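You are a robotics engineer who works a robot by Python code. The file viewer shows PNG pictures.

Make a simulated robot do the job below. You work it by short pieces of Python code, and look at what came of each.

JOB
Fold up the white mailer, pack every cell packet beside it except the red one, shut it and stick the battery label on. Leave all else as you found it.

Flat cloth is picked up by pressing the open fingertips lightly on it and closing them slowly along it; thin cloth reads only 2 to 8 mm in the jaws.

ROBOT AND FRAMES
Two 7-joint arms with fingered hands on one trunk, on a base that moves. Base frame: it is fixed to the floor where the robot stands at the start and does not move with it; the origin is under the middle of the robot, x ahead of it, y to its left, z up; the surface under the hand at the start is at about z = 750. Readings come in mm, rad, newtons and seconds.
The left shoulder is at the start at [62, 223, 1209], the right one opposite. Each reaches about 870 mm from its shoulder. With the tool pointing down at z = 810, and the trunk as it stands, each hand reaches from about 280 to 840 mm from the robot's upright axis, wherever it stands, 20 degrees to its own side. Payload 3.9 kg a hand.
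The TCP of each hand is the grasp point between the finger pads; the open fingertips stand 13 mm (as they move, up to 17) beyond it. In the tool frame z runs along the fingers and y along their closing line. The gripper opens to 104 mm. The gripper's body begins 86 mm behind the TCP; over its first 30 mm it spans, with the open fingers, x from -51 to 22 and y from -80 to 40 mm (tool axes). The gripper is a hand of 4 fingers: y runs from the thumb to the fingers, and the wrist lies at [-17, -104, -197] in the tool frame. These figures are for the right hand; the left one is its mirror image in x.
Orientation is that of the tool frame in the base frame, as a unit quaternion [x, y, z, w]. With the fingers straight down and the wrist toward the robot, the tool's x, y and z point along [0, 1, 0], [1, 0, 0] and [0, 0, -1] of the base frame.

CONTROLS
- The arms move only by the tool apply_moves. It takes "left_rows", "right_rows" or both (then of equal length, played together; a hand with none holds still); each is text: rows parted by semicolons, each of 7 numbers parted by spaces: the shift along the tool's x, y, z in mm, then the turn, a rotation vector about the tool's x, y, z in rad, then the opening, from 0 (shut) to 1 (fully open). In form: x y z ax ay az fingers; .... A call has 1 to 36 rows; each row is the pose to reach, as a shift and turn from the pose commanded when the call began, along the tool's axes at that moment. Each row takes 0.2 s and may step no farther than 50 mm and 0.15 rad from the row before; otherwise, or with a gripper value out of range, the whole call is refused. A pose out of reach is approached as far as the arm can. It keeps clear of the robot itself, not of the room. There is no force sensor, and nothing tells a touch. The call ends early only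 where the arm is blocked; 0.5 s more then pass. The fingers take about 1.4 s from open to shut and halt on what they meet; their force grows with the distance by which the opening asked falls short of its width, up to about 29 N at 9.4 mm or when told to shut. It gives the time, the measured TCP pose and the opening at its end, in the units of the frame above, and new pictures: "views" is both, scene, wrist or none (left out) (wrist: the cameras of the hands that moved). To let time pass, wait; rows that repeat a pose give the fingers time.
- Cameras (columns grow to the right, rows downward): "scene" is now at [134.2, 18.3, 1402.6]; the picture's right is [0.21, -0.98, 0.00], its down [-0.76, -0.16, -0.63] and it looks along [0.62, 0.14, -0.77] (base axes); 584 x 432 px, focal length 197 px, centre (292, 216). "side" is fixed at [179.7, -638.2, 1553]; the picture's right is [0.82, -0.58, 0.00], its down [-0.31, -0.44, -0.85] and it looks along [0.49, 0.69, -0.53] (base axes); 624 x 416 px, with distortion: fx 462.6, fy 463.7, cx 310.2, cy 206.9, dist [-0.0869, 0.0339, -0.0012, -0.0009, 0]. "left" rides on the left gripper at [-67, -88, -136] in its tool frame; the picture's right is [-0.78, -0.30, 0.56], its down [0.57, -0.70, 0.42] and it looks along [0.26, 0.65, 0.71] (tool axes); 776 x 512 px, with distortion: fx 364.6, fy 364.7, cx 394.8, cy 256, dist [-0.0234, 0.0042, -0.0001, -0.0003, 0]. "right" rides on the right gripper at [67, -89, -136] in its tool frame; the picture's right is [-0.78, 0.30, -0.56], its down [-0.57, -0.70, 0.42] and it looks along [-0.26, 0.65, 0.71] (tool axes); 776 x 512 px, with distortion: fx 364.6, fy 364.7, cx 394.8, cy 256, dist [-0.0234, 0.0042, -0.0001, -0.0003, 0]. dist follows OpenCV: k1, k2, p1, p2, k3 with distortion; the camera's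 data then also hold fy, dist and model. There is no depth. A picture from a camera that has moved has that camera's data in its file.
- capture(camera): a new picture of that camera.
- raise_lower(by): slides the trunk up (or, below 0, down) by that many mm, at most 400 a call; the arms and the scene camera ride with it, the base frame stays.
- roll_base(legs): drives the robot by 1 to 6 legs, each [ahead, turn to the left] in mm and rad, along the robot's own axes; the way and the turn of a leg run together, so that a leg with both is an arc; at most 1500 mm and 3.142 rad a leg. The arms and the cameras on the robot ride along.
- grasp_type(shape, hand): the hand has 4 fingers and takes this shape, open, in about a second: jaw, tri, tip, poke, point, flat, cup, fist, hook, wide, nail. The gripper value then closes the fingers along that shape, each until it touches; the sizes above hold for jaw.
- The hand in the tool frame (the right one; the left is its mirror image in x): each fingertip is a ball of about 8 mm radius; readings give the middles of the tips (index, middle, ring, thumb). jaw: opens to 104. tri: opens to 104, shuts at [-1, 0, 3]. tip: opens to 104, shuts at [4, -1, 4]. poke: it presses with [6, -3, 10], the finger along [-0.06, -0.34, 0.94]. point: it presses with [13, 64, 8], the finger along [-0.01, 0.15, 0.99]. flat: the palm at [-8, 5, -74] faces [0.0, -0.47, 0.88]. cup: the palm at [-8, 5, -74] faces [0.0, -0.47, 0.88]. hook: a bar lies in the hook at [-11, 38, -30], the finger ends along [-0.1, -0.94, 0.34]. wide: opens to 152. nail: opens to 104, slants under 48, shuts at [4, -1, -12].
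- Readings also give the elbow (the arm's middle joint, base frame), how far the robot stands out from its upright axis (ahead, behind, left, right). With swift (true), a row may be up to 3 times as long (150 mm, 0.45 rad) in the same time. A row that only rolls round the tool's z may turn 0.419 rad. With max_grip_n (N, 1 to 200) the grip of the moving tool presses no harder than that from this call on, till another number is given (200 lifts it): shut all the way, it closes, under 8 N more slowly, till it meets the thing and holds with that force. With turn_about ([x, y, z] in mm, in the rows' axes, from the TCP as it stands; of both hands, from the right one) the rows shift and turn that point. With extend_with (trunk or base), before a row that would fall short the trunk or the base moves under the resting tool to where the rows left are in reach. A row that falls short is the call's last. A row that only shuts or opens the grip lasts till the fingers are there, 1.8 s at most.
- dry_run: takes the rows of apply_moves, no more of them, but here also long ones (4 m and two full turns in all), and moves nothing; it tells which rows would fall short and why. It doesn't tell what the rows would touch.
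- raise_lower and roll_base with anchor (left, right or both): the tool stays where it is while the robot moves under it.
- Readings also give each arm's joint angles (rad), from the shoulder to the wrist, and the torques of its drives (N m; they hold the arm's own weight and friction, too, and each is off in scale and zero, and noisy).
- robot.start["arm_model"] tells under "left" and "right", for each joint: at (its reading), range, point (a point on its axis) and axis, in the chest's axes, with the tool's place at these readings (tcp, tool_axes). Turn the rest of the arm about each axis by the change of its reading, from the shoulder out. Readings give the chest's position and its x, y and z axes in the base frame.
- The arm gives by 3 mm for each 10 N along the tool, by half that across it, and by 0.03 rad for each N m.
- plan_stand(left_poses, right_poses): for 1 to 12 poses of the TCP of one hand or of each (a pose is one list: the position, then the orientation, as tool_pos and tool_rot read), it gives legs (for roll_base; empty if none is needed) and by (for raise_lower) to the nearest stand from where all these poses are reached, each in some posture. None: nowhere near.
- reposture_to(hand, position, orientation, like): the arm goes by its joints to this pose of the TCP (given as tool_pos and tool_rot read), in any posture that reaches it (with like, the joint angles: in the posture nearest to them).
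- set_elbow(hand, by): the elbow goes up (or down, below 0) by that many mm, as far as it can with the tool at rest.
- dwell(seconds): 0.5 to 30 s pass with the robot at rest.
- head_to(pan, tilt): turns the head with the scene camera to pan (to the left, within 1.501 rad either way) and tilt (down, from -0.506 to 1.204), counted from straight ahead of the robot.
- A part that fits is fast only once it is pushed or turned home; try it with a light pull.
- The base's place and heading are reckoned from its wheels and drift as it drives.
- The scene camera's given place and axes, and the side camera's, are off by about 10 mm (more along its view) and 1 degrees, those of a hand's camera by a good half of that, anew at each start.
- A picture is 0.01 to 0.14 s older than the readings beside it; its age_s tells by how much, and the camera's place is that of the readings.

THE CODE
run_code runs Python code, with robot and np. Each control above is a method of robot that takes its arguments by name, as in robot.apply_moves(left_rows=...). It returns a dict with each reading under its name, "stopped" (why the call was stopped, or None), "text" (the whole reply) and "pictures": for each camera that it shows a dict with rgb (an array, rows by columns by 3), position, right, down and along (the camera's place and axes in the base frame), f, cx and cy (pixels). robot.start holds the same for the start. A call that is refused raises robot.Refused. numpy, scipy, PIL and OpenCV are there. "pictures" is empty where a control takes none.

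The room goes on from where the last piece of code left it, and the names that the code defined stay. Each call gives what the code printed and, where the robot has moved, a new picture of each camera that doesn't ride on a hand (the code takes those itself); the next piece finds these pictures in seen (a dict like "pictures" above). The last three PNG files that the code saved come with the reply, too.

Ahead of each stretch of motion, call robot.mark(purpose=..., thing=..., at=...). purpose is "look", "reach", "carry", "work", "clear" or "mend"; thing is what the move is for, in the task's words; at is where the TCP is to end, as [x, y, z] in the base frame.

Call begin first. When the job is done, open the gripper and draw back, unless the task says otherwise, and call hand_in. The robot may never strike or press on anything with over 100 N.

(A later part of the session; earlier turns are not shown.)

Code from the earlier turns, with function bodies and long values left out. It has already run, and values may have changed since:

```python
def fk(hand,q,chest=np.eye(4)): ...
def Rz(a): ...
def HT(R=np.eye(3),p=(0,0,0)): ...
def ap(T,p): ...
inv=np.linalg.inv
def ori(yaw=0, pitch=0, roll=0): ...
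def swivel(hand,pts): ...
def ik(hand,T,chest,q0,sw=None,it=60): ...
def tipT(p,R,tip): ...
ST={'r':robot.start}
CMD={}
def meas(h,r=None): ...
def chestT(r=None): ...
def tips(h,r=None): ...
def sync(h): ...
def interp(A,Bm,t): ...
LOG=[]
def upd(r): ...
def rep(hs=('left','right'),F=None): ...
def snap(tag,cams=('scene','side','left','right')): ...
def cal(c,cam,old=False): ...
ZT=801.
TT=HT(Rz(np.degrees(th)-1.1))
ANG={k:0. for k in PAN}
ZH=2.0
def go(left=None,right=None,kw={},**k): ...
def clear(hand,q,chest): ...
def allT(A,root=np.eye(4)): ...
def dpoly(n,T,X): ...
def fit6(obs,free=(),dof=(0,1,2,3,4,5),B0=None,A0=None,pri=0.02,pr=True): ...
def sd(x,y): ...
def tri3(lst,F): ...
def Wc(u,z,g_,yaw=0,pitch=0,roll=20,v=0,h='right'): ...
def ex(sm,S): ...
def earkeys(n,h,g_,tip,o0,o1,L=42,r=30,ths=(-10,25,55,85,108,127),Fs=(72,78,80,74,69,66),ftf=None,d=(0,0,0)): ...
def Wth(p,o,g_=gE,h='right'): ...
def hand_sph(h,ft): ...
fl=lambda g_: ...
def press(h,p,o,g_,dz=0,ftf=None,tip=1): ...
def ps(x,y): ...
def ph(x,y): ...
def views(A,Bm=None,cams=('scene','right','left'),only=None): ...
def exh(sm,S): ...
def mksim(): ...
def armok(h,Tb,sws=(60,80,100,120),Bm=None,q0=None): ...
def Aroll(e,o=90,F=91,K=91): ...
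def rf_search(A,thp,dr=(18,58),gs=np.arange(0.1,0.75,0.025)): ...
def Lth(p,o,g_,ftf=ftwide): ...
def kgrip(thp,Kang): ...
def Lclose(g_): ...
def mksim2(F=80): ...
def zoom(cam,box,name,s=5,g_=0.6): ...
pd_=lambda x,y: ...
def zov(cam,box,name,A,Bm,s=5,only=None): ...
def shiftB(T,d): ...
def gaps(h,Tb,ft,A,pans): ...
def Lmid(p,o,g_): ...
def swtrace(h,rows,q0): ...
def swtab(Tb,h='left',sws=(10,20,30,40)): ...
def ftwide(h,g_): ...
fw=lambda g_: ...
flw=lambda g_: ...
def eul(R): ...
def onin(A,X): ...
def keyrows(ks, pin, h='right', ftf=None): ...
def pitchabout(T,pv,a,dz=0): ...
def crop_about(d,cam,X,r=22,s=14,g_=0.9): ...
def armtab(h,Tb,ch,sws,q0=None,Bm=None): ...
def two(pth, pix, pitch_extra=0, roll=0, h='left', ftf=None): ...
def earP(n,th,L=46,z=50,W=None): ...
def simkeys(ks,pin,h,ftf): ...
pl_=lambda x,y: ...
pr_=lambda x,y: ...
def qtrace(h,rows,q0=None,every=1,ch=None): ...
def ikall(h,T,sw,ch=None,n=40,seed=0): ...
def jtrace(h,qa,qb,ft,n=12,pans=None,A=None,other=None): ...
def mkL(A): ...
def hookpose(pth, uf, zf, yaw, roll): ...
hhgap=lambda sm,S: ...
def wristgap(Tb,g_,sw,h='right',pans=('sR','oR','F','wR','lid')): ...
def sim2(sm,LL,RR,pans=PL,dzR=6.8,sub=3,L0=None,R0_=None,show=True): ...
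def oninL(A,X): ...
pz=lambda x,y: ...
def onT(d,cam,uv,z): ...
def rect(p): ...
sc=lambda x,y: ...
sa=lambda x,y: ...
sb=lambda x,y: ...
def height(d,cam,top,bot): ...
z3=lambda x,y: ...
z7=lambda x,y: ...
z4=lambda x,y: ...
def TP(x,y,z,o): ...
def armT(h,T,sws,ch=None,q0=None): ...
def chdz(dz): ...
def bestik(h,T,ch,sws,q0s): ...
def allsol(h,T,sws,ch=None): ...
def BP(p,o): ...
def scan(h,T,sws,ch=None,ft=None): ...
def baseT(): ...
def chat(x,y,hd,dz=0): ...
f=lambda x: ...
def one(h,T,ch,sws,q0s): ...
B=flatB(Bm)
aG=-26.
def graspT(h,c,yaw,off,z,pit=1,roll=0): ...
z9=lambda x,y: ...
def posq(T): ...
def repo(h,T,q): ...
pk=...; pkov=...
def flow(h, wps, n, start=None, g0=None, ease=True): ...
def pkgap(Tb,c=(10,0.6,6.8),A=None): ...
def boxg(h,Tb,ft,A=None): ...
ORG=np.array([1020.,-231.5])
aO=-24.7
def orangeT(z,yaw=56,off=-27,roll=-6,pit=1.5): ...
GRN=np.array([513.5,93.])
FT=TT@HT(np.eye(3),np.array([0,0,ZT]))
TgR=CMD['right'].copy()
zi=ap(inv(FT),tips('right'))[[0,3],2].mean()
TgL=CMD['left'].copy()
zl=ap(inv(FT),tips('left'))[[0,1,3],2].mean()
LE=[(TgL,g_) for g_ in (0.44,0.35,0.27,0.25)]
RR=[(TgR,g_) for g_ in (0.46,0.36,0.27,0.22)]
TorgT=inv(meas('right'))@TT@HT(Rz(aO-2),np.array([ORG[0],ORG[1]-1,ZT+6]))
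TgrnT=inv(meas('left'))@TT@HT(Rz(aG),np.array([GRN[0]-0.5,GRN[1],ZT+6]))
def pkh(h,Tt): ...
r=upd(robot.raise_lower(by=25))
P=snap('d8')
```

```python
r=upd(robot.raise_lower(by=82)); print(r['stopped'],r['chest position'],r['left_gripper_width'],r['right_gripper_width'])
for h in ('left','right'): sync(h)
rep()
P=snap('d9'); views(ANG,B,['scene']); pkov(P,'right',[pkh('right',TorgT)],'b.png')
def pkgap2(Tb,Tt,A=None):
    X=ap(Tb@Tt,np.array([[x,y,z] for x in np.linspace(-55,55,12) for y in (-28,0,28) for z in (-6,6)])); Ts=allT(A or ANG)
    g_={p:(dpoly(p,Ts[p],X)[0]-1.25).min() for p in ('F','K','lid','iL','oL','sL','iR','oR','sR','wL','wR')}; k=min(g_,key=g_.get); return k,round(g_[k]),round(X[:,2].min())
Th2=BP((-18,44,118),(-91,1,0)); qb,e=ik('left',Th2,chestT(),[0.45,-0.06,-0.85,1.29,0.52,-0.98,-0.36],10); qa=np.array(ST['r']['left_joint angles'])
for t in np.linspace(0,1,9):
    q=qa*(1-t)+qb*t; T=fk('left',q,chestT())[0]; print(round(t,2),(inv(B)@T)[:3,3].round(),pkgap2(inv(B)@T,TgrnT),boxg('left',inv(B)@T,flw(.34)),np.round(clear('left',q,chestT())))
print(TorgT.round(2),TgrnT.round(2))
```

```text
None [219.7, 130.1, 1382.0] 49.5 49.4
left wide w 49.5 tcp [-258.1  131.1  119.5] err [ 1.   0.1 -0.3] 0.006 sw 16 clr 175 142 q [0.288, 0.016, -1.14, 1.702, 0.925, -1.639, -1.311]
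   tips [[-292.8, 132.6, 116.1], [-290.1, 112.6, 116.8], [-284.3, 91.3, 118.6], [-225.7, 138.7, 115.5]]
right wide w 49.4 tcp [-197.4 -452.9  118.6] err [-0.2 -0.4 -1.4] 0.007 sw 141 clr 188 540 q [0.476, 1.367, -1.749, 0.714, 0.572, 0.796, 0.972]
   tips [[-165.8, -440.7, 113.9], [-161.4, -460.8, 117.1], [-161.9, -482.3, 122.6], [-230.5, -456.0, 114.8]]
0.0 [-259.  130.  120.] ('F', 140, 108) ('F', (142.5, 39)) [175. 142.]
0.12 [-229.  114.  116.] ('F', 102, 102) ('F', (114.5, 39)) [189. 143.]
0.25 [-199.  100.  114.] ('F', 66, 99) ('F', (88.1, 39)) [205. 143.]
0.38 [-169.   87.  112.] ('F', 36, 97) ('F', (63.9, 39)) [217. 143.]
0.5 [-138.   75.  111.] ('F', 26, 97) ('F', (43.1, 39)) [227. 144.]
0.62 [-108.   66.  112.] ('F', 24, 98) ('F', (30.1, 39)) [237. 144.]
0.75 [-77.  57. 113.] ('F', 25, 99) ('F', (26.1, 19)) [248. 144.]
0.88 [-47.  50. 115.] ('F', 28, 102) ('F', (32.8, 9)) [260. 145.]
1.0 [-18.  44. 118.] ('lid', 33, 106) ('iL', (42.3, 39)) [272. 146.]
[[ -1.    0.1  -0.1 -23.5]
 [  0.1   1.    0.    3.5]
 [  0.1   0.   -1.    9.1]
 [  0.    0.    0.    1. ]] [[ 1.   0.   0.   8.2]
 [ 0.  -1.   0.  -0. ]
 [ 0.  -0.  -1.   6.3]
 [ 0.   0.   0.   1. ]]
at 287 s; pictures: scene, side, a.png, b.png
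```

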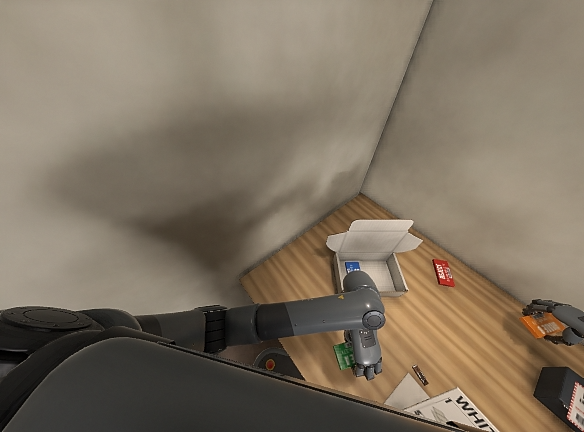

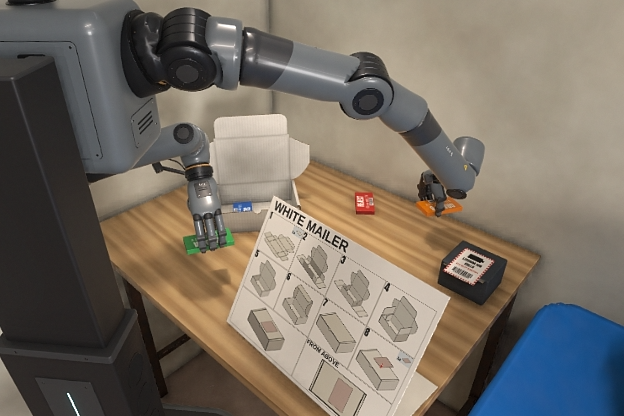

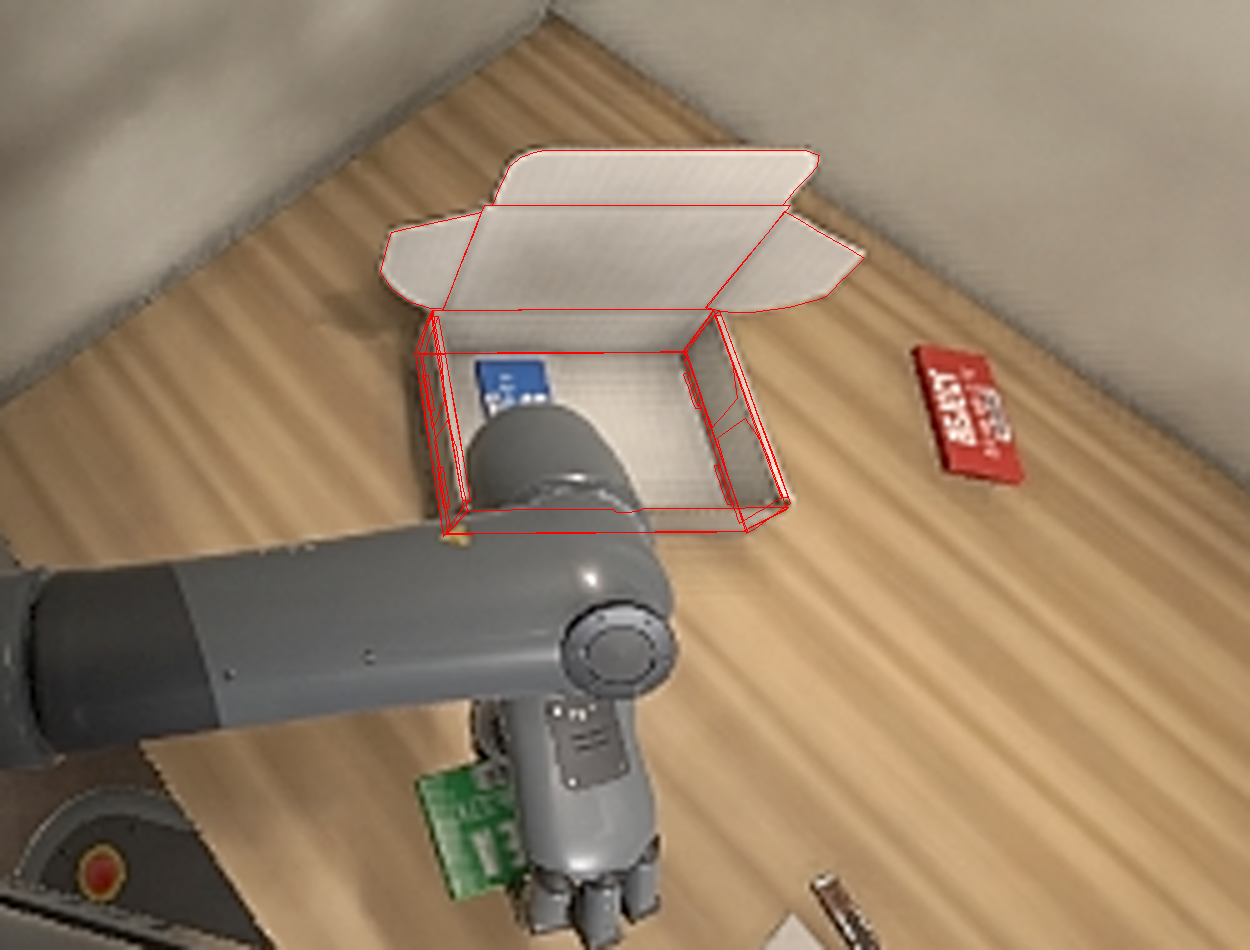

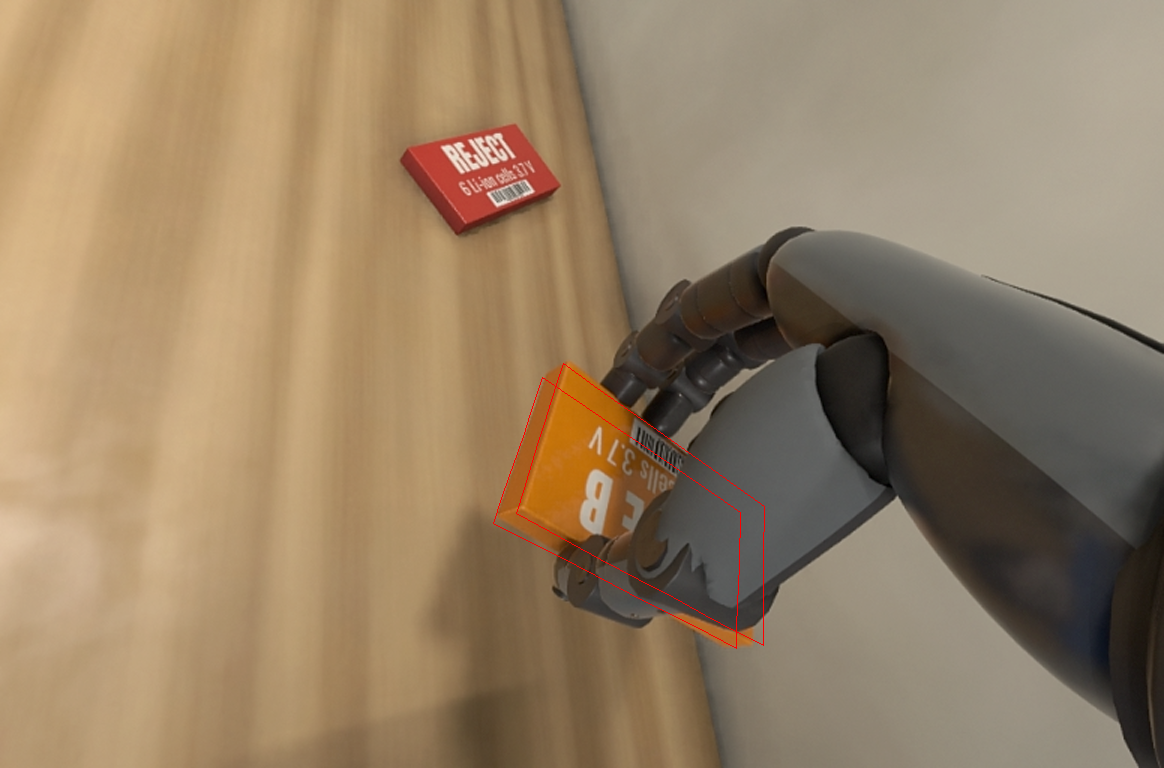

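```python
repo('left',Th2,qb)
P=snap('d10'); views(ANG,B,['left'])
Tp2=BP((-0.5,41,27.2),(-89.5,1,0))
LE=flow('left',[(BP((-4,41.5,85),(-89.5,1,0)),.25),(Tp2,.25)],5)
TpO=B@HT(Rz(180),np.array([8,-42,8.7]))@inv(TorgT); print((inv(B)@TpO)[:3,3],eul((inv(B)@TpO)[:3,:3]))
TpO=B@HT(Rz(0),np.array([8,-42,8.7]))@inv(TorgT); print((inv(B)@TpO)[:3,3],eul((inv(B)@TpO)[:3,:3]))
for T,g_ in LE: print(pkgap2(inv(B)@T,TgrnT),boxg('left',inv(B)@T,flw(.34)))
cl=cal(P['left'],'left')
```

```text
stopped None
left wide w 49.4 tcp [-17.7  43.5 117.8] err [ 0.3 -0.5 -0.2] 0.008 sw 19 clr 274 120 q [0.492, -0.031, -0.876, 1.33, 0.62, -1.021, -0.421]
   tips [[-28.0, 10.2, 114.3], [-7.9, 7.8, 114.9], [14.2, 8.1, 116.5], [-17.1, 76.7, 114.0]]
left max step 26 mm 0.017 rad
[ 32.6 -41.3  15.3] (np.float64(-97.1), np.float64(1.4), np.float64(-5.8))
[-16.6 -42.7  15.3] (np.float64(82.9), np.float64(1.4), np.float64(-5.8))
('lid', 27, 94) ('iL', (34.8, 39))
('K', 19, 69) ('iL', (26.0, 39))
('K', 15, 44) ('iL', (21.6, 36))
('K', 13, 24) ('iL', (19.8, 34))
('K', 12, 15) ('iL', (18.9, 33))
at 289 s; pictures: scene, side, a.png
```

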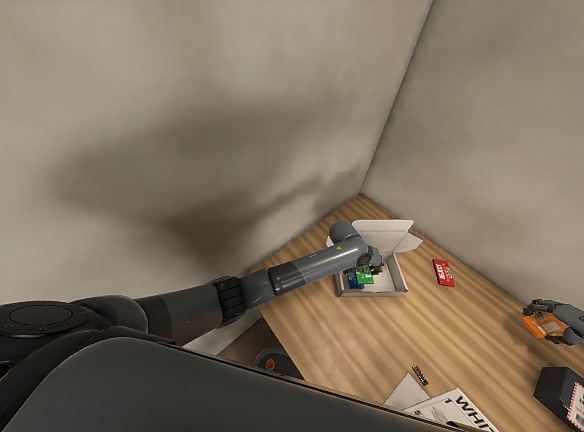

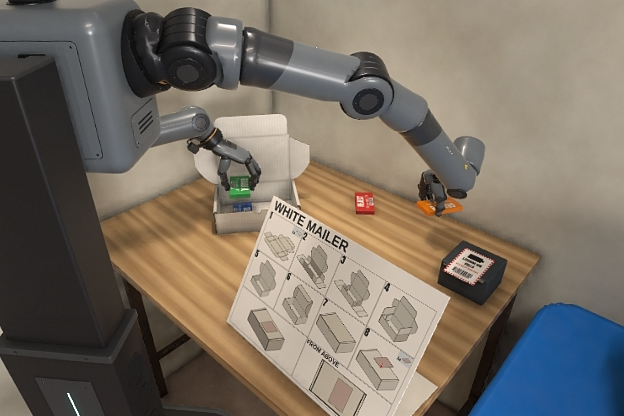

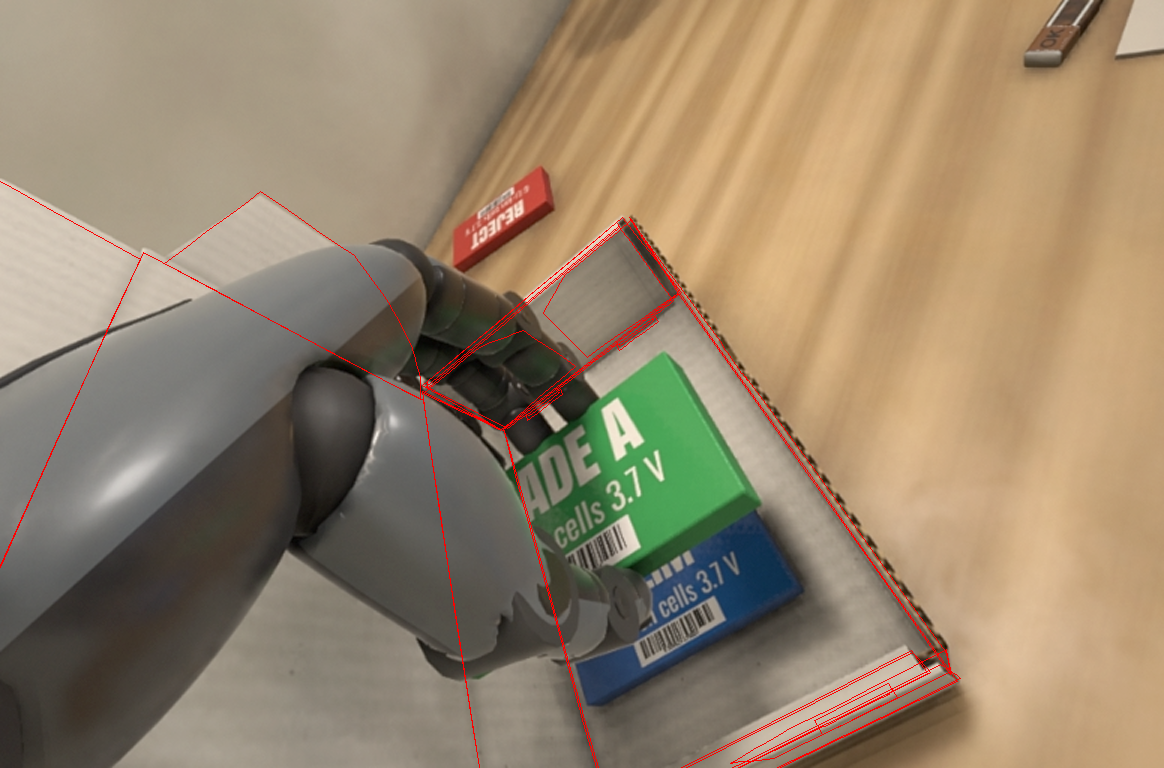

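```python
LE=flow('left',[(BP((-4,41.5,85),(-89.5,1,0)),.25),(Tp2,.25)],5)+[(Tp2,.25),(Tp2,.36),(Tp2,.43)]+flow('left',[(BP((-3,41,70),(-89,1,0)),.45),(BP((-14,50,112),(-85,2,-1)),.45),(BP((-20,72,135),(-78,3,-3)),.42)],5,start=Tp2,g0=.43)
RR=flow('right',[(BP((-130,-320,130),(38,1.4,-5.8)),.22),(BP((-42,-135,125),(76,1.4,-5.8)),.22)],13)
qtrace('left',LE,every=2); qtrace('right',RR,every=3)
print([pkgap2(inv(B)@T,TorgT) for T,g_ in RR[-3:]],[boxg('left',inv(B)@T,flw(g_)) for T,g_ in LE[-5:]])
if go(LE,RR,ftl=flw,ftr=fw(.34),box=False,every=0,lim=(60,70,15)):
    P=snap('d11'); views(ANG,B,['scene','left']); pkov(P,'right',[pkh('right',TorgT)],'c.png')
```

```text
left max step 26 mm 0.017 rad
left max step 34 mm 0.090 rad
right max step 31 mm 0.118 rad
1 e0 sw19 card274 wall127 elbw127 [0.52, -0.07, -0.88, 1.16, 0.64, -0.9, -0.47]
3 e0 sw18 card275 wall138 elbw138 [0.57, -0.13, -0.89, 0.94, 0.71, -0.77, -0.56]
5 e0 sw17 card276 wall141 elbw141 [0.58, -0.14, -0.89, 0.89, 0.74, -0.74, -0.59]
7 e0 sw17 card276 wall141 elbw141 [0.58, -0.14, -0.89, 0.89, 0.74, -0.74, -0.59]
9 e0 sw18 card272 wall129 elbw129 [0.52, -0.08, -0.88, 1.14, 0.63, -0.88, -0.45]
11 e0 sw15 card274 wall126 elbw126 [0.37, -0.0, -0.85, 1.47, 0.47, -1.02, -0.24]
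12 e0 sw14 card278 wall127 elbw127 [0.33, 0.02, -0.84, 1.53, 0.44, -1.04, -0.19]
2 e0 sw140 card212 wall538 elbw702 [0.56, 1.47, -1.73, 0.97, 0.4, 0.78, 0.83]
5 e0 sw135 card223 wall536 elbw692 [0.69, 1.49, -1.76, 1.13, 0.16, 0.81, 0.77]
8 e0 sw129 card229 wall535 elbw671 [0.82, 1.44, -1.8, 1.23, -0.05, 0.81, 0.77]
11 e0 sw124 card232 wall487 elbw637 [0.93, 1.32, -1.84, 1.24, -0.22, 0.85, 0.78]
12 e0 sw124 card232 wall476 elbw631 [0.95, 1.3, -1.85, 1.24, -0.24, 0.85, 0.79]
[('wR', 27, 114), ('wR', 23, 113), ('wR', 22, 112)] [('iL', (16.9, 36)), ('iL', (17.5, 39)), ('iL', (26.5, 39)), ('iL', (39.5, 39)), ('lid', (41.1, 54))]
DRY 13 ['every row is in reach']
left wide w 64.5 tcp [-19.   72.1 135.1] err [1.  0.1 0.1] 0.006 sw 37 clr 282 54 q [0.534, 0.23, -1.082, 1.574, 0.564, -0.89, 0.087]
   tips [[-20.8, 32.0, 133.7], [-0.1, 35.7, 132.7], [22.1, 39.8, 134.0], [-28.3, 110.1, 129.9]]
right wide w 49.1 tcp [ -40.1 -134.7  123.6] err [ 1.9  0.3 -1.4] 0.005 sw 123 clr 231 474 q [0.932, 1.3, -1.82, 1.237, -0.258, 0.855, 0.789]
   tips [[-41.4, -100.9, 118.9], [-21.0, -103.2, 122.2], [-0.8, -110.6, 127.7], [-48.9, -166.1, 119.7]]
at 292 s; pictures: scene, side, a.png, b.png, c.png
```

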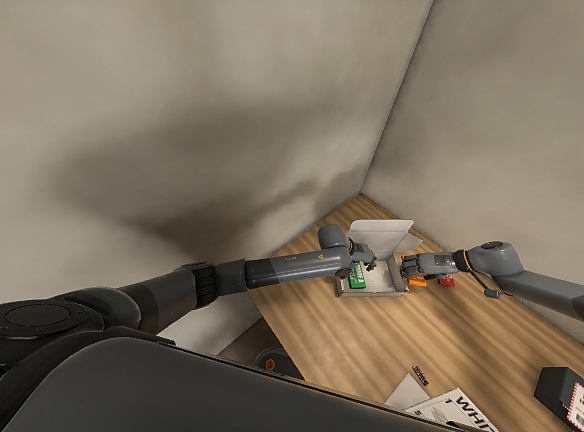

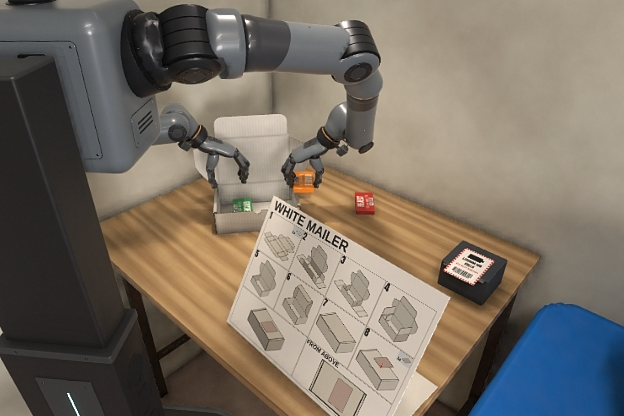

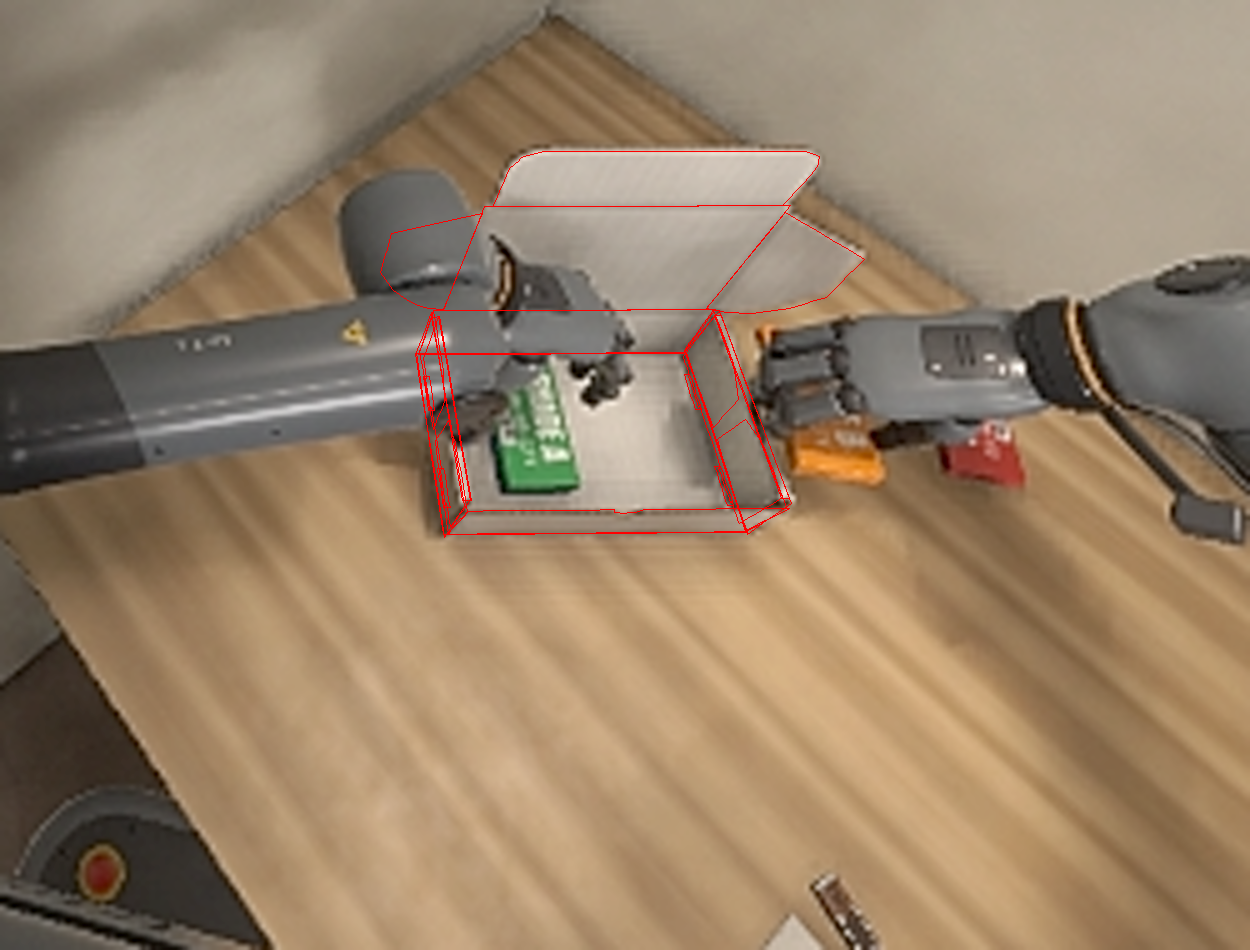

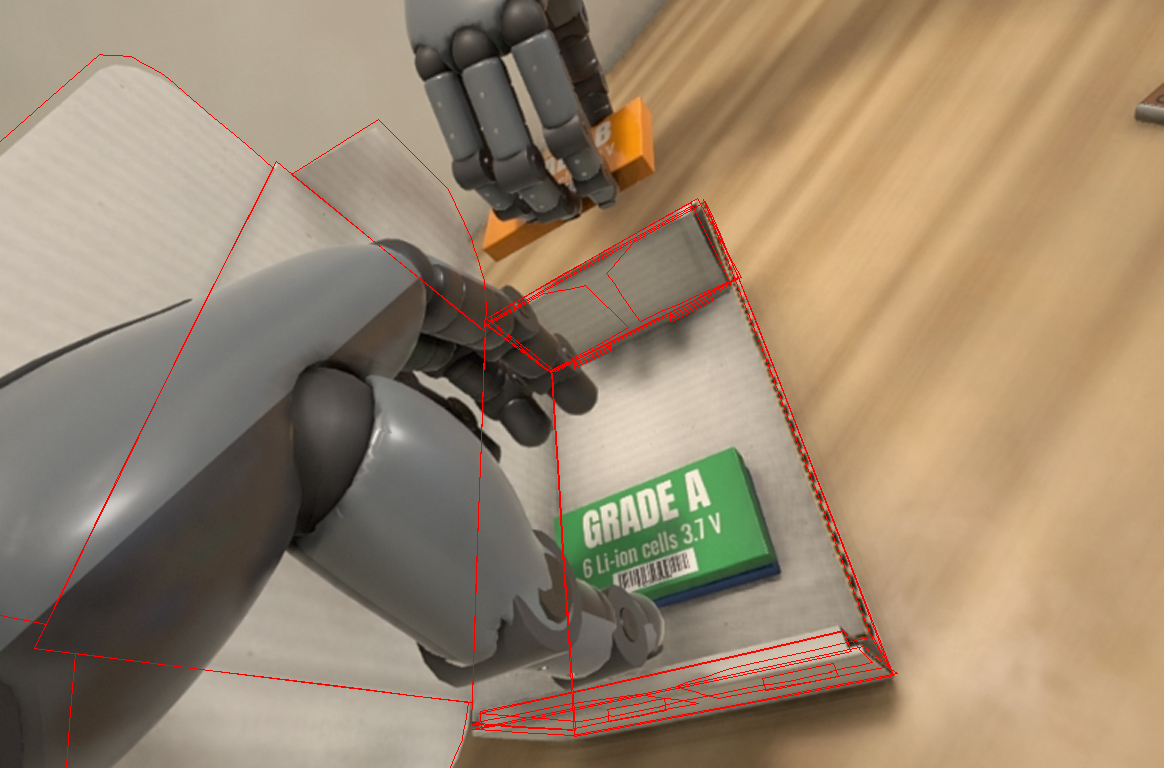

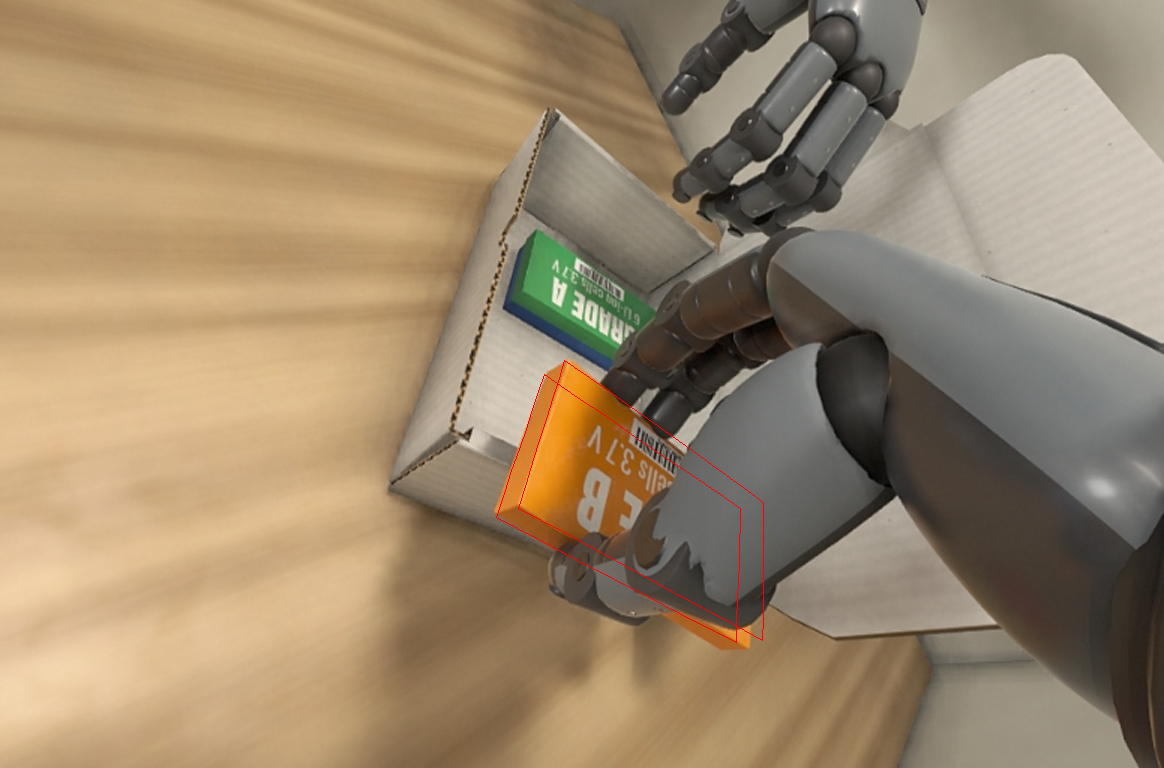

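```python
def tipB(h,p,o,g_,pin=0): return B@tipT(p,ori(*o),ftwide(h,g_)[pin])
oL_=(-24,3,-12)
for p in ((94,151.5,172),(38,114,172),(-22,114,112)):
    print(p,armT('left',tipB('left',p,oL_,.36),(0,15,30,45),q0=[0.1,0.2,-0.8,1.8,-0.2,-1,1.0]))
for o in ((-45,3,-10),(-60,3,-5)):
    print(o,armT('left',tipB('left',(94,151.5,172),o,.36),(0,15,30,45),q0=[0.1,0.2,-0.8,1.8,-0.2,-1,1.0]))
print('trunk+80',armT('left',tipB('left',(94,151.5,172),oL_,.36),(0,15,30,45),ch=chdz(80),q0=[0.1,0.2,-0.8,1.8,-0.2,-1,1.0]))
# drift history of the left swivel
for r in LOG[-32:]:
    q=r['left_joint angles']; chx=HT(np.array(r['chest axes']).T,np.array(r['chest position'])); print(r['clock'],round(swivel('left',fk('left',q,chx)[1])),np.round(q,2).tolist())
```

```text
(94, 151.5, 172) sw0 e0 c327 w114 [0.08, -0.02, -0.63, 1.73, -0.14, -1.1, 0.58]
   sw15 e0 c330 w109 [0.19, 0.17, -0.76, 1.75, -0.05, -1.1, 0.79]
   sw30 e0 c338 w53 [0.32, 0.35, -0.91, 1.78, 0.03, -1.08, 1.0]
   sw45 e0 c349 w2 [0.47, 0.5, -1.07, 1.8, 0.1, -1.05, 1.21]
(38, 114, 172) sw0 e0 c266 w177 [0.05, -0.01, -0.81, 1.75, -0.27, -1.12, 0.76]
   sw15 e0 c272 w116 [0.19, 0.16, -0.93, 1.77, -0.17, -1.15, 0.96]
   sw30 e0 c283 w59 [0.34, 0.32, -1.07, 1.8, -0.08, -1.15, 1.17]
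   sw45 e0 c298 w10 [0.52, 0.44, -1.23, 1.83, 0.01, -1.14, 1.39]
(-22, 114, 112) sw0 e0 c227 w178 [-0.05, 0.07, -0.96, 1.69, -0.4, -0.99, 0.96]
   sw15 e0 c238 w119 [0.11, 0.22, -1.09, 1.71, -0.32, -1.03, 1.17]
   sw30 e0 c253 w65 [0.29, 0.34, -1.25, 1.74, -0.24, -1.07, 1.38]
   sw45 e0 c265 w20 [0.49, 0.43, -1.42, 1.76, -0.16, -1.09, 1.6]
(-45, 3, -10) sw0 e0 c384 w61 [0.15, -0.03, -0.49, 1.72, 0.2, -1.15, 0.04]
   sw15 e0 c382 w61 [0.22, 0.17, -0.62, 1.74, 0.29, -1.1, 0.24]
   sw30 e0 c383 w47 [0.32, 0.35, -0.77, 1.77, 0.37, -1.02, 0.43]
   sw45 e0 c388 w-2 [0.46, 0.52, -0.94, 1.78, 0.43, -0.92, 0.64]
(-60, 3, -5) sw0 e0 c408 w40 [0.21, -0.04, -0.42, 1.68, 0.33, -1.23, -0.29]
   sw15 e0 c408 w39 [0.28, 0.15, -0.56, 1.7, 0.45, -1.15, -0.12]
   sw30 e0 c407 w39 [0.37, 0.33, -0.71, 1.73, 0.55, -1.05, 0.06]
   sw45 e0 c408 w-4 [0.49, 0.5, -0.88, 1.75, 0.63, -0.93, 0.23]
trunk+80 sw0 e0 c328 w114 [0.07, -0.01, -0.64, 1.5, -0.17, -0.86, 0.63]
   sw15 e0 c332 w115 [0.17, 0.16, -0.79, 1.52, -0.11, -0.87, 0.84]
   sw30 e0 c341 w66 [0.29, 0.31, -0.96, 1.54, -0.06, -0.86, 1.07]
   sw45 e0 c355 w20 [0.44, 0.44, -1.15, 1.56, -0.01, -0.84, 1.3]
232.7 17 [-0.33, 0.22, -0.24, 1.48, 2.24, -0.74, -2.19]
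233.9 16 [-0.33, 0.21, -0.24, 1.48, 2.24, -0.74, -2.19]
236.5 17 [-0.26, 0.31, -0.45, 1.75, 2.12, -0.44, -1.95]
239.8 16 [-0.25, 0.32, -0.48, 1.77, 2.09, -0.39, -1.92]
242.0 33 [0.06, 0.46, -0.81, 1.75, 2.05, -0.09, -1.68]
243.7 6 [-0.16, 0.18, -0.59, 1.75, 1.52, -0.35, -1.44]
245.0 11 [-0.07, 0.21, -0.68, 1.76, 1.1, -0.4, -0.97]
247.7 18 [0.08, 0.24, -0.8, 1.68, 0.8, -0.51, -0.57]
250.2 19 [0.16, 0.21, -0.87, 1.6, 0.8, -0.43, -0.52]
252.3 25 [0.25, 0.23, -0.92, 1.59, 0.75, -0.61, -0.42]
254.9 40 [0.36, 0.36, -1.02, 1.56, 1.0, -0.51, -0.53]
256.0 21 [0.2, 0.2, -0.8, 1.54, 0.94, -0.7, -0.74]
258.1 28 [0.39, 0.16, -0.98, 1.37, 0.71, -0.82, -0.46]
259.3 31 [0.38, 0.21, -0.99, 1.41, 0.78, -0.76, -0.5]
260.6 34 [0.34, 0.26, -0.96, 1.44, 0.97, -0.62, -0.68]
262.0 31 [0.44, 0.15, -1.02, 1.35, 0.68, -0.88, -0.38]
264.5 33 [0.36, 0.29, -0.92, 1.58, 0.81, -0.85, -0.44]
266.2 24 [0.16, 0.35, -0.97, 1.9, 0.42, -0.99, -0.12]
268.3 3 [-0.3, 0.47, -1.11, 1.96, -0.23, -0.76, 0.3]
270.6 3 [-0.29, 0.44, -1.1, 1.82, -0.24, -0.66, 0.31]
274.3 43 [0.72, -0.04, -1.2, 0.89, 0.97, -0.59, -0.42]
275.7 43 [0.72, -0.04, -1.2, 0.89, 0.97, -0.59, -0.43]
276.5 35 [0.67, -0.07, -1.1, 0.87, 0.91, -0.63, -0.49]
278.0 46 [0.71, 0.16, -1.14, 1.41, 1.02, -0.94, -0.52]
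279.5 15 [0.27, 0.01, -1.13, 1.7, 0.9, -1.65, -1.33]
281.1 14 [0.26, 0.0, -1.13, 1.7, 0.9, -1.66, -1.33]
282.1 14 [0.26, 0.0, -1.13, 1.69, 0.9, -1.66, -1.33]
284.6 16 [0.29, 0.02, -1.14, 1.7, 0.92, -1.64, -1.31]
285.6 16 [0.29, 0.02, -1.14, 1.71, 0.93, -1.64, -1.3]
287.2 16 [0.29, 0.02, -1.14, 1.7, 0.92, -1.64, -1.31]
288.8 19 [0.49, -0.03, -0.88, 1.33, 0.62, -1.02, -0.42]
291.9 37 [0.53, 0.23, -1.08, 1.57, 0.56, -0.89, 0.09]
at 292 s; pictures: none, as the robot has not moved
```

```python
oL_=(-20,3,-12)
TLh=tipB('left',(52,156,222),oL_,.42); qb,e=ik('left',TLh,chestT(),[0.19,0.17,-0.76,1.75,-0.05,-1.1,0.79],9); print(np.round(qb,2))
jtrace('left',ST['r']['left_joint angles'],qb,flw(0.42),n=8)
TpO=B@HT(Rz(0),np.array([7,-43,9.0]))@inv(TorgT); pO_=(inv(B)@TpO)[:3,3]; oO=eul((inv(B)@TpO)[:3,:3])
RR=flow('right',[(BP(pO_+[-10,-28,106],(81,1.4,-5.8)),.22),(BP(pO_+[-3,-2,80],oO),.22),(BP(pO_+[0,0,35],oO),.22),(TpO,.22)],8)
for T,g_ in RR: print((inv(B)@T)[:3,3].round(),pkgap2(inv(B)@T,TorgT),boxg('right',inv(B)@T,fw(.34)))
print(boxg('right',inv(B)@TpO,fw(.43)),ap(inv(B)@TpO,fw(.43)).round(1))
qtrace('right',RR,every=2)
```

```text
[ 0.1  0.1 -0.8  2.  -0.2 -1.3  0.8]
0.00 tcp [-20.  73. 135.] [-78.   3.  -3.] sw37 (267, 54, 121.7) tuck 41 
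0.12 tcp [-22.  77. 145.] [-72.   3.  -4.] sw33 (260, 63, 131.7) tuck 41 
0.25 tcp [-22.  83. 155.] [-67.   3.  -5.] sw29 (256, 72, 142.4) lid 36 
0.38 tcp [-19.  92. 167.] [-60.   3.  -6.] sw25 (255, 82, 153.5) lid 29 
0.50 tcp [-14. 103. 178.] [-53.   3.  -7.] sw21 (258, 92, 164.8) lid 21 
0.62 tcp [ -7. 117. 189.] [-46.   3.  -8.] sw18 (265, 102, 176.2) tuck 11 
0.75 tcp [  1. 134. 200.] [-38.   3. -10.] sw15 (275, 113, 187.4) wL 11 
0.88 tcp [ 10. 155. 211.] [-29.   3. -11.] sw12 (288, 124, 198.3) wL 11 
1.00 tcp [ 18. 179. 222.] [-20.   3. -12.] sw9 (304, 135, 208.9) wL 21 
right max step 30 mm 0.037 rad
[ -39. -120.  125.] ('wR', 17, 112) ('iR', (44.0, 19))
[-32. -92. 124.] ('wR', 23, 111) ('oR', (37.3, 39))
[-27. -68. 121.] ('lid', 25, 108) ('iR', (33.8, 39))
[-21. -47. 100.] ('lid', 20, 88) ('iR', (27.8, 39))
[-19. -44.  75.] ('K', 17, 62) ('iR', (22.1, 38))
[-18. -44.  46.] ('K', 14, 33) ('iR', (18.8, 35))
[-18. -44.  25.] ('K', 13, 13) ('iR', (17.1, 33))
[-18. -44.  16.] ('K', 12, 3) ('iR', (17.1, 33))
('iR', (15.2, 36)) [[-22.3  -2.6  11.6]
 [ -1.3  -4.6  13.7]
 [ 20.1  -7.4  19.9]
 [-22.4 -85.3  12.2]]
1 e0 sw121 card224 wall438 elbw622 [0.97, 1.27, -1.84, 1.31, -0.31, 0.8, 0.84]
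3 e0 sw119 card207 wall398 elbw597 [0.97, 1.17, -1.85, 1.3, -0.34, 0.75, 0.85]
5 e0 sw118 card180 wall393 elbw573 [0.88, 1.01, -1.83, 1.1, -0.27, 0.76, 0.76]
7 e0 sw116 card156 wall393 elbw559 [0.83, 0.92, -1.82, 0.96, -0.24, 0.79, 0.7]
at 292 s; pictures: none, as the robot has not moved
```

```python
TLh=tipB('left',(44,160,224),oL_,.42); qb,e=ik('left',TLh,chestT(),qb,9)
robot.mark(purpose='reach',thing="left wing of the white mailer's lid (making room for the orange packet)",at=list(map(float,TLh[:3,3])))
repo('left',TLh,qb)
robot.mark(purpose='carry',thing='orange cell packet into the white mailer',at=list(map(float,TpO[:3,3])))
if go(None,RR,ftl=flw,ftr=fw(.34),box=False,every=0,lim=(60,70,15)):
    P=snap('d12'); views(ANG,B,['scene','left']); pkov(P,'right',[pkh('right',TorgT)],'c.png')
```

```text
stopped None
left wide w 64.7 tcp [ 11.8 183.7 223.5] err [ 1.4  0.5 -0.3] 0.007 sw 17 clr 311 103 q [0.141, 0.244, -0.878, 2.012, -0.155, -1.311, 0.96]
   tips [[44.8, 160.9, 223.7], [52.5, 180.0, 219.4], [60.7, 201.0, 217.0], [-27.0, 196.4, 219.5]]
DRY 8 ['every row is in reach']
right wide w 48.9 tcp [-18.4 -43.5  17.2] err [-0.9  0.1  1.6] 0.009 sw 116 clr 156 395 q [0.817, 0.913, -1.813, 0.956, -0.237, 0.791, 0.689]
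   tips [[-23.7, -10.3, 13.2], [-3.2, -9.9, 15.9], [17.7, -14.8, 21.6], [-21.7, -77.4, 13.3]]
at 296 s; pictures: scene, side, a.png, b.png, c.png
```

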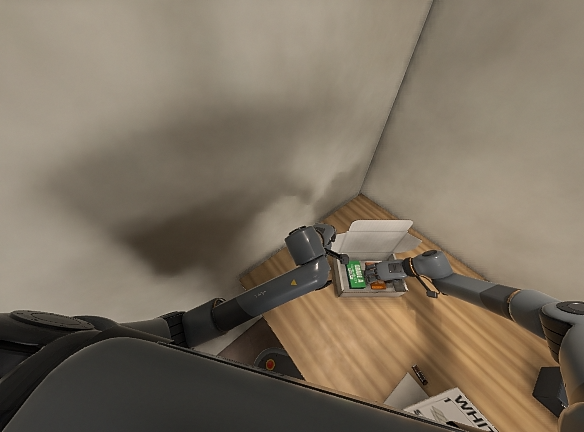

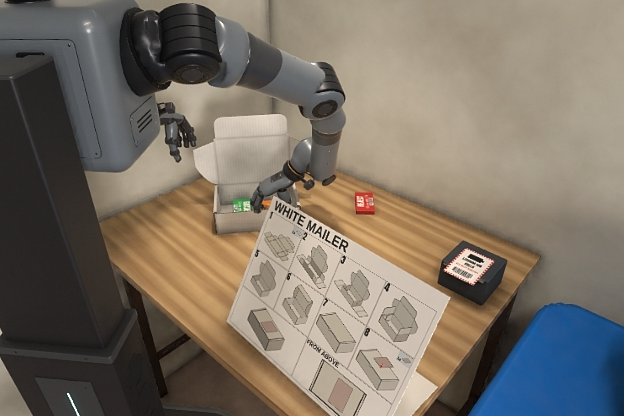

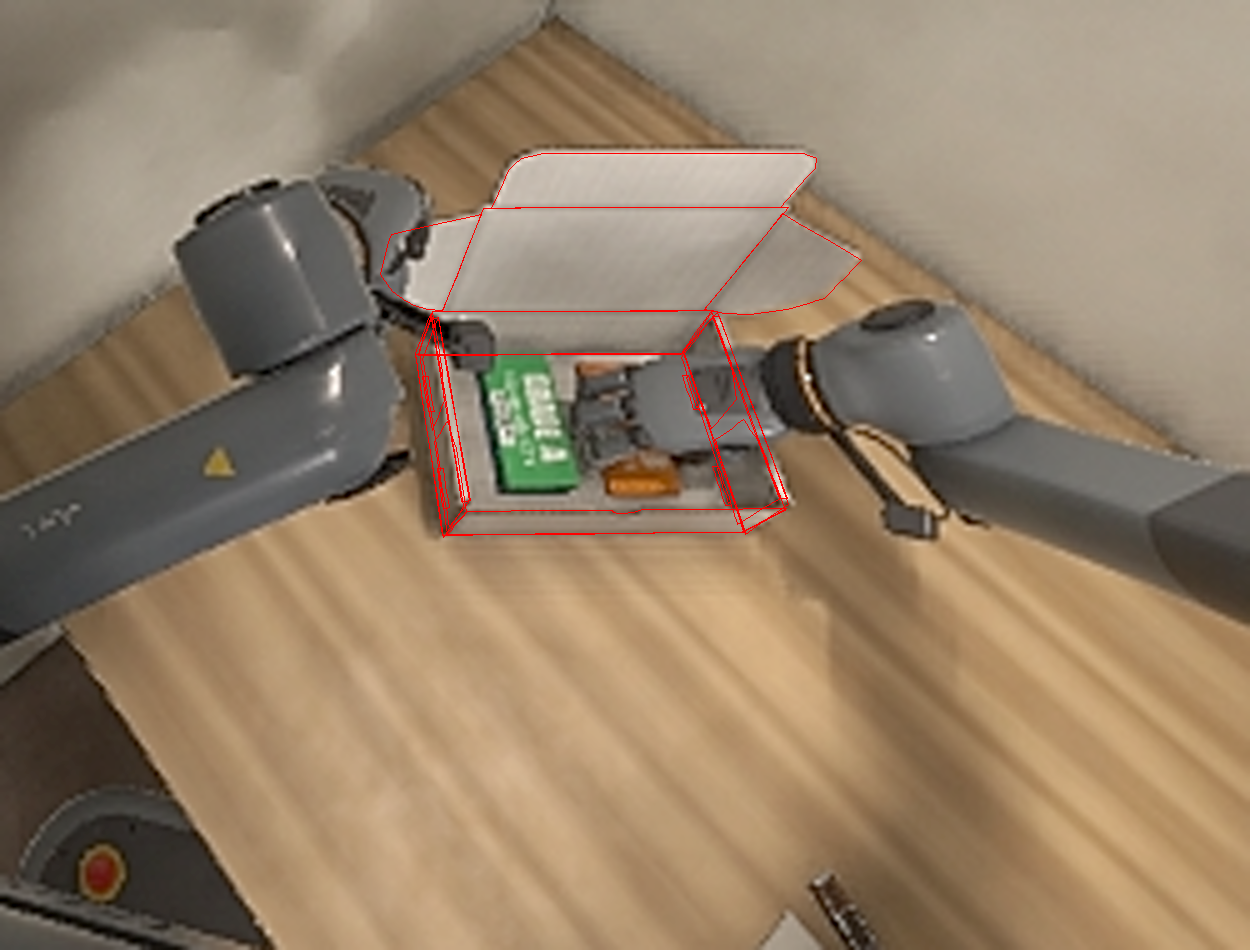

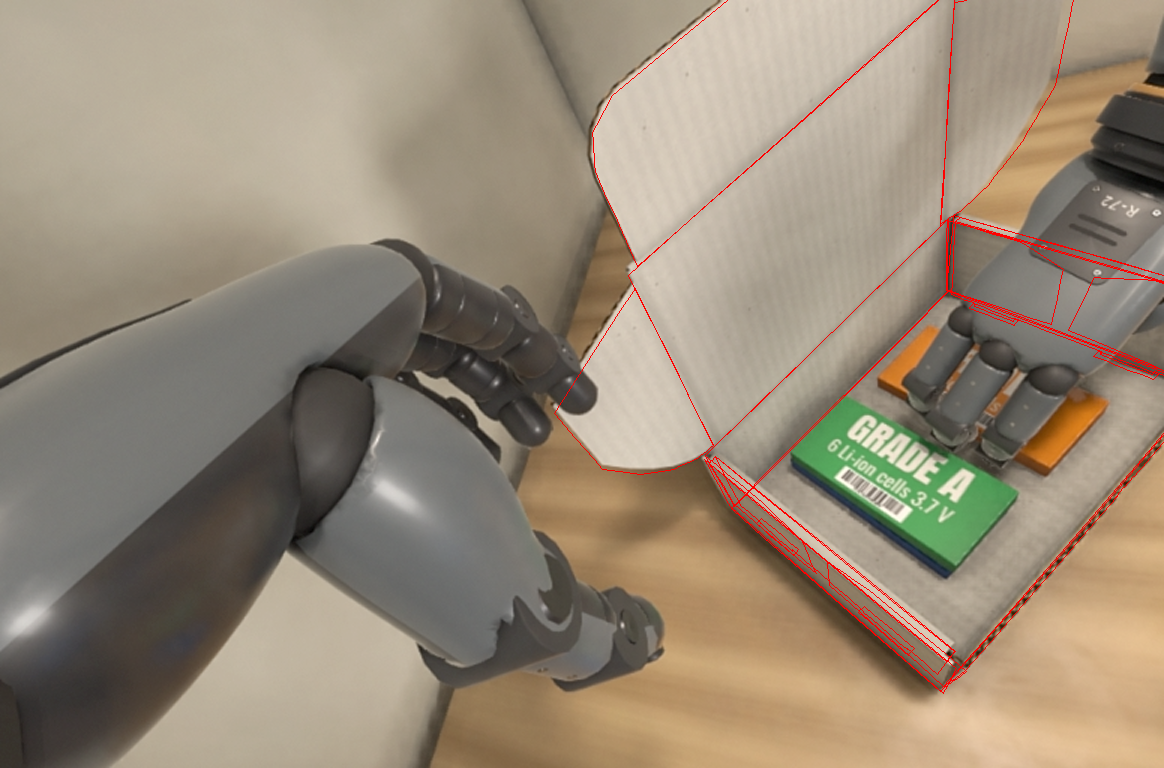

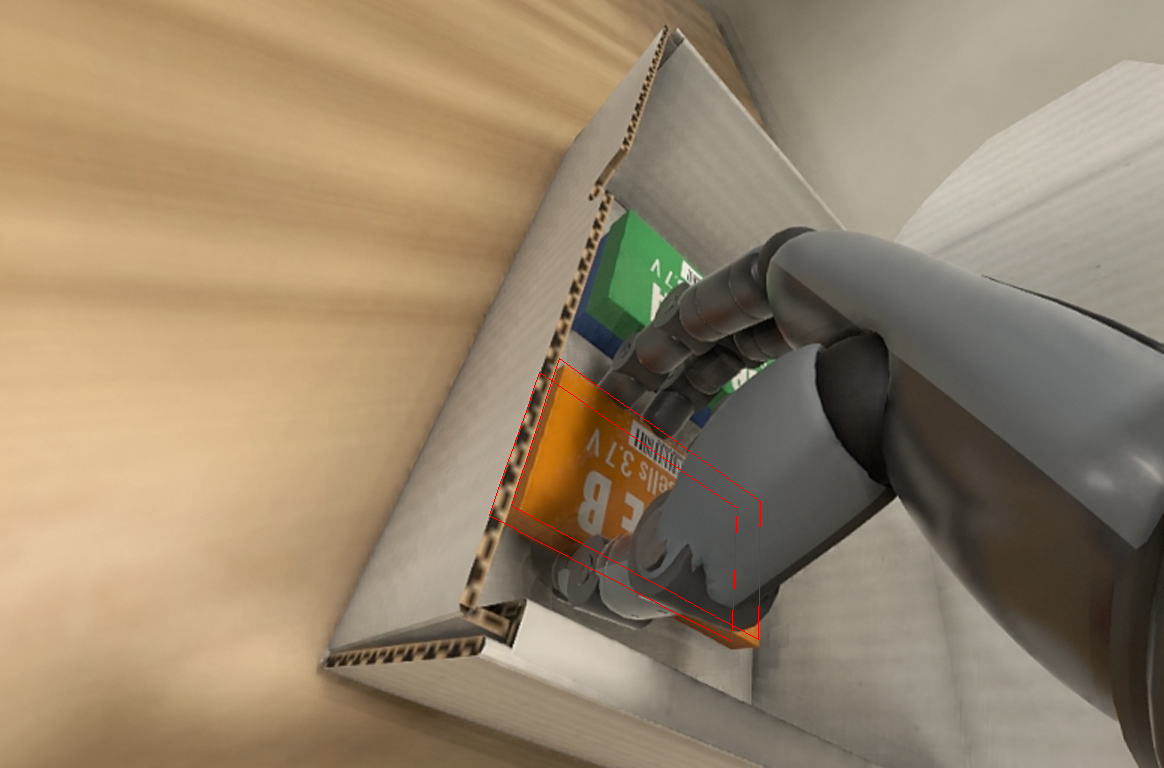

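```python
def wingpt(h,A,s_,w_,off=9.5):
    n='wL' if h=='left' else 'wR'; sg=1 if h=='left' else -1
    return ap(allT(A)[n],np.array([146.5+s_,sg*(107.5+w_),ZH-off]))
obs=[(P,'left','lid',(294,107.5),ph(628,268)),(P,'left','wL',(267,169),ph(551,406)),(P,'left','wL',(213,169),ph(603,466)),(P,'left','floor',(-76,118),ph(944,691)),(P,'left','lid',(147,107.5),ph(712,448)),(P,'left','lid',(147,-107.5),ph(941,224)),(P,'left','wR',(213,-169),ph(1056,84)),
     (P,'scene','wR',(267,-169),ps(864,258)),(P,'scene','floor',(-76,118),ps(443,535)),(P,'scene','F',(-146,-116),ps(792,506)),(P,'right','floor',(-76,-118),ph(322,665)),(P,'right','F',(-146.5,115.5),ph(667,27))]
Bm,A_=fit6(obs,free=('lid','wL','wR','K','F'),dof=(0,1,5),A0=ANG,pri=0.1)
oR_=(22,3,12); gW=0.42
print(wingpt('left',A_,98,52,14),wingpt('right',A_,98,52,14))
```

```text
pose [ 1.2 -1.3  0.   0.   0.   0.4] {'lid': 0.0, 'wL': 2.3, 'wR': 28.7, 'K': 88.1, 'F': 87.7} res [-1.5  2.1  0.2  1.2 -1.3  0.1 -1.3 -1.3  2.4 -1.7 -0.4 -0.5 -0.  -0.  -0.6 -0.   0.3 -0.  -0.9 -0.5 -1.2  0.3 -0.8  0.5]
[ 92.9 160.  170.5] [  68.3 -159.8  171.3]
at 296 s; pictures: none, as the robot has not moved
```

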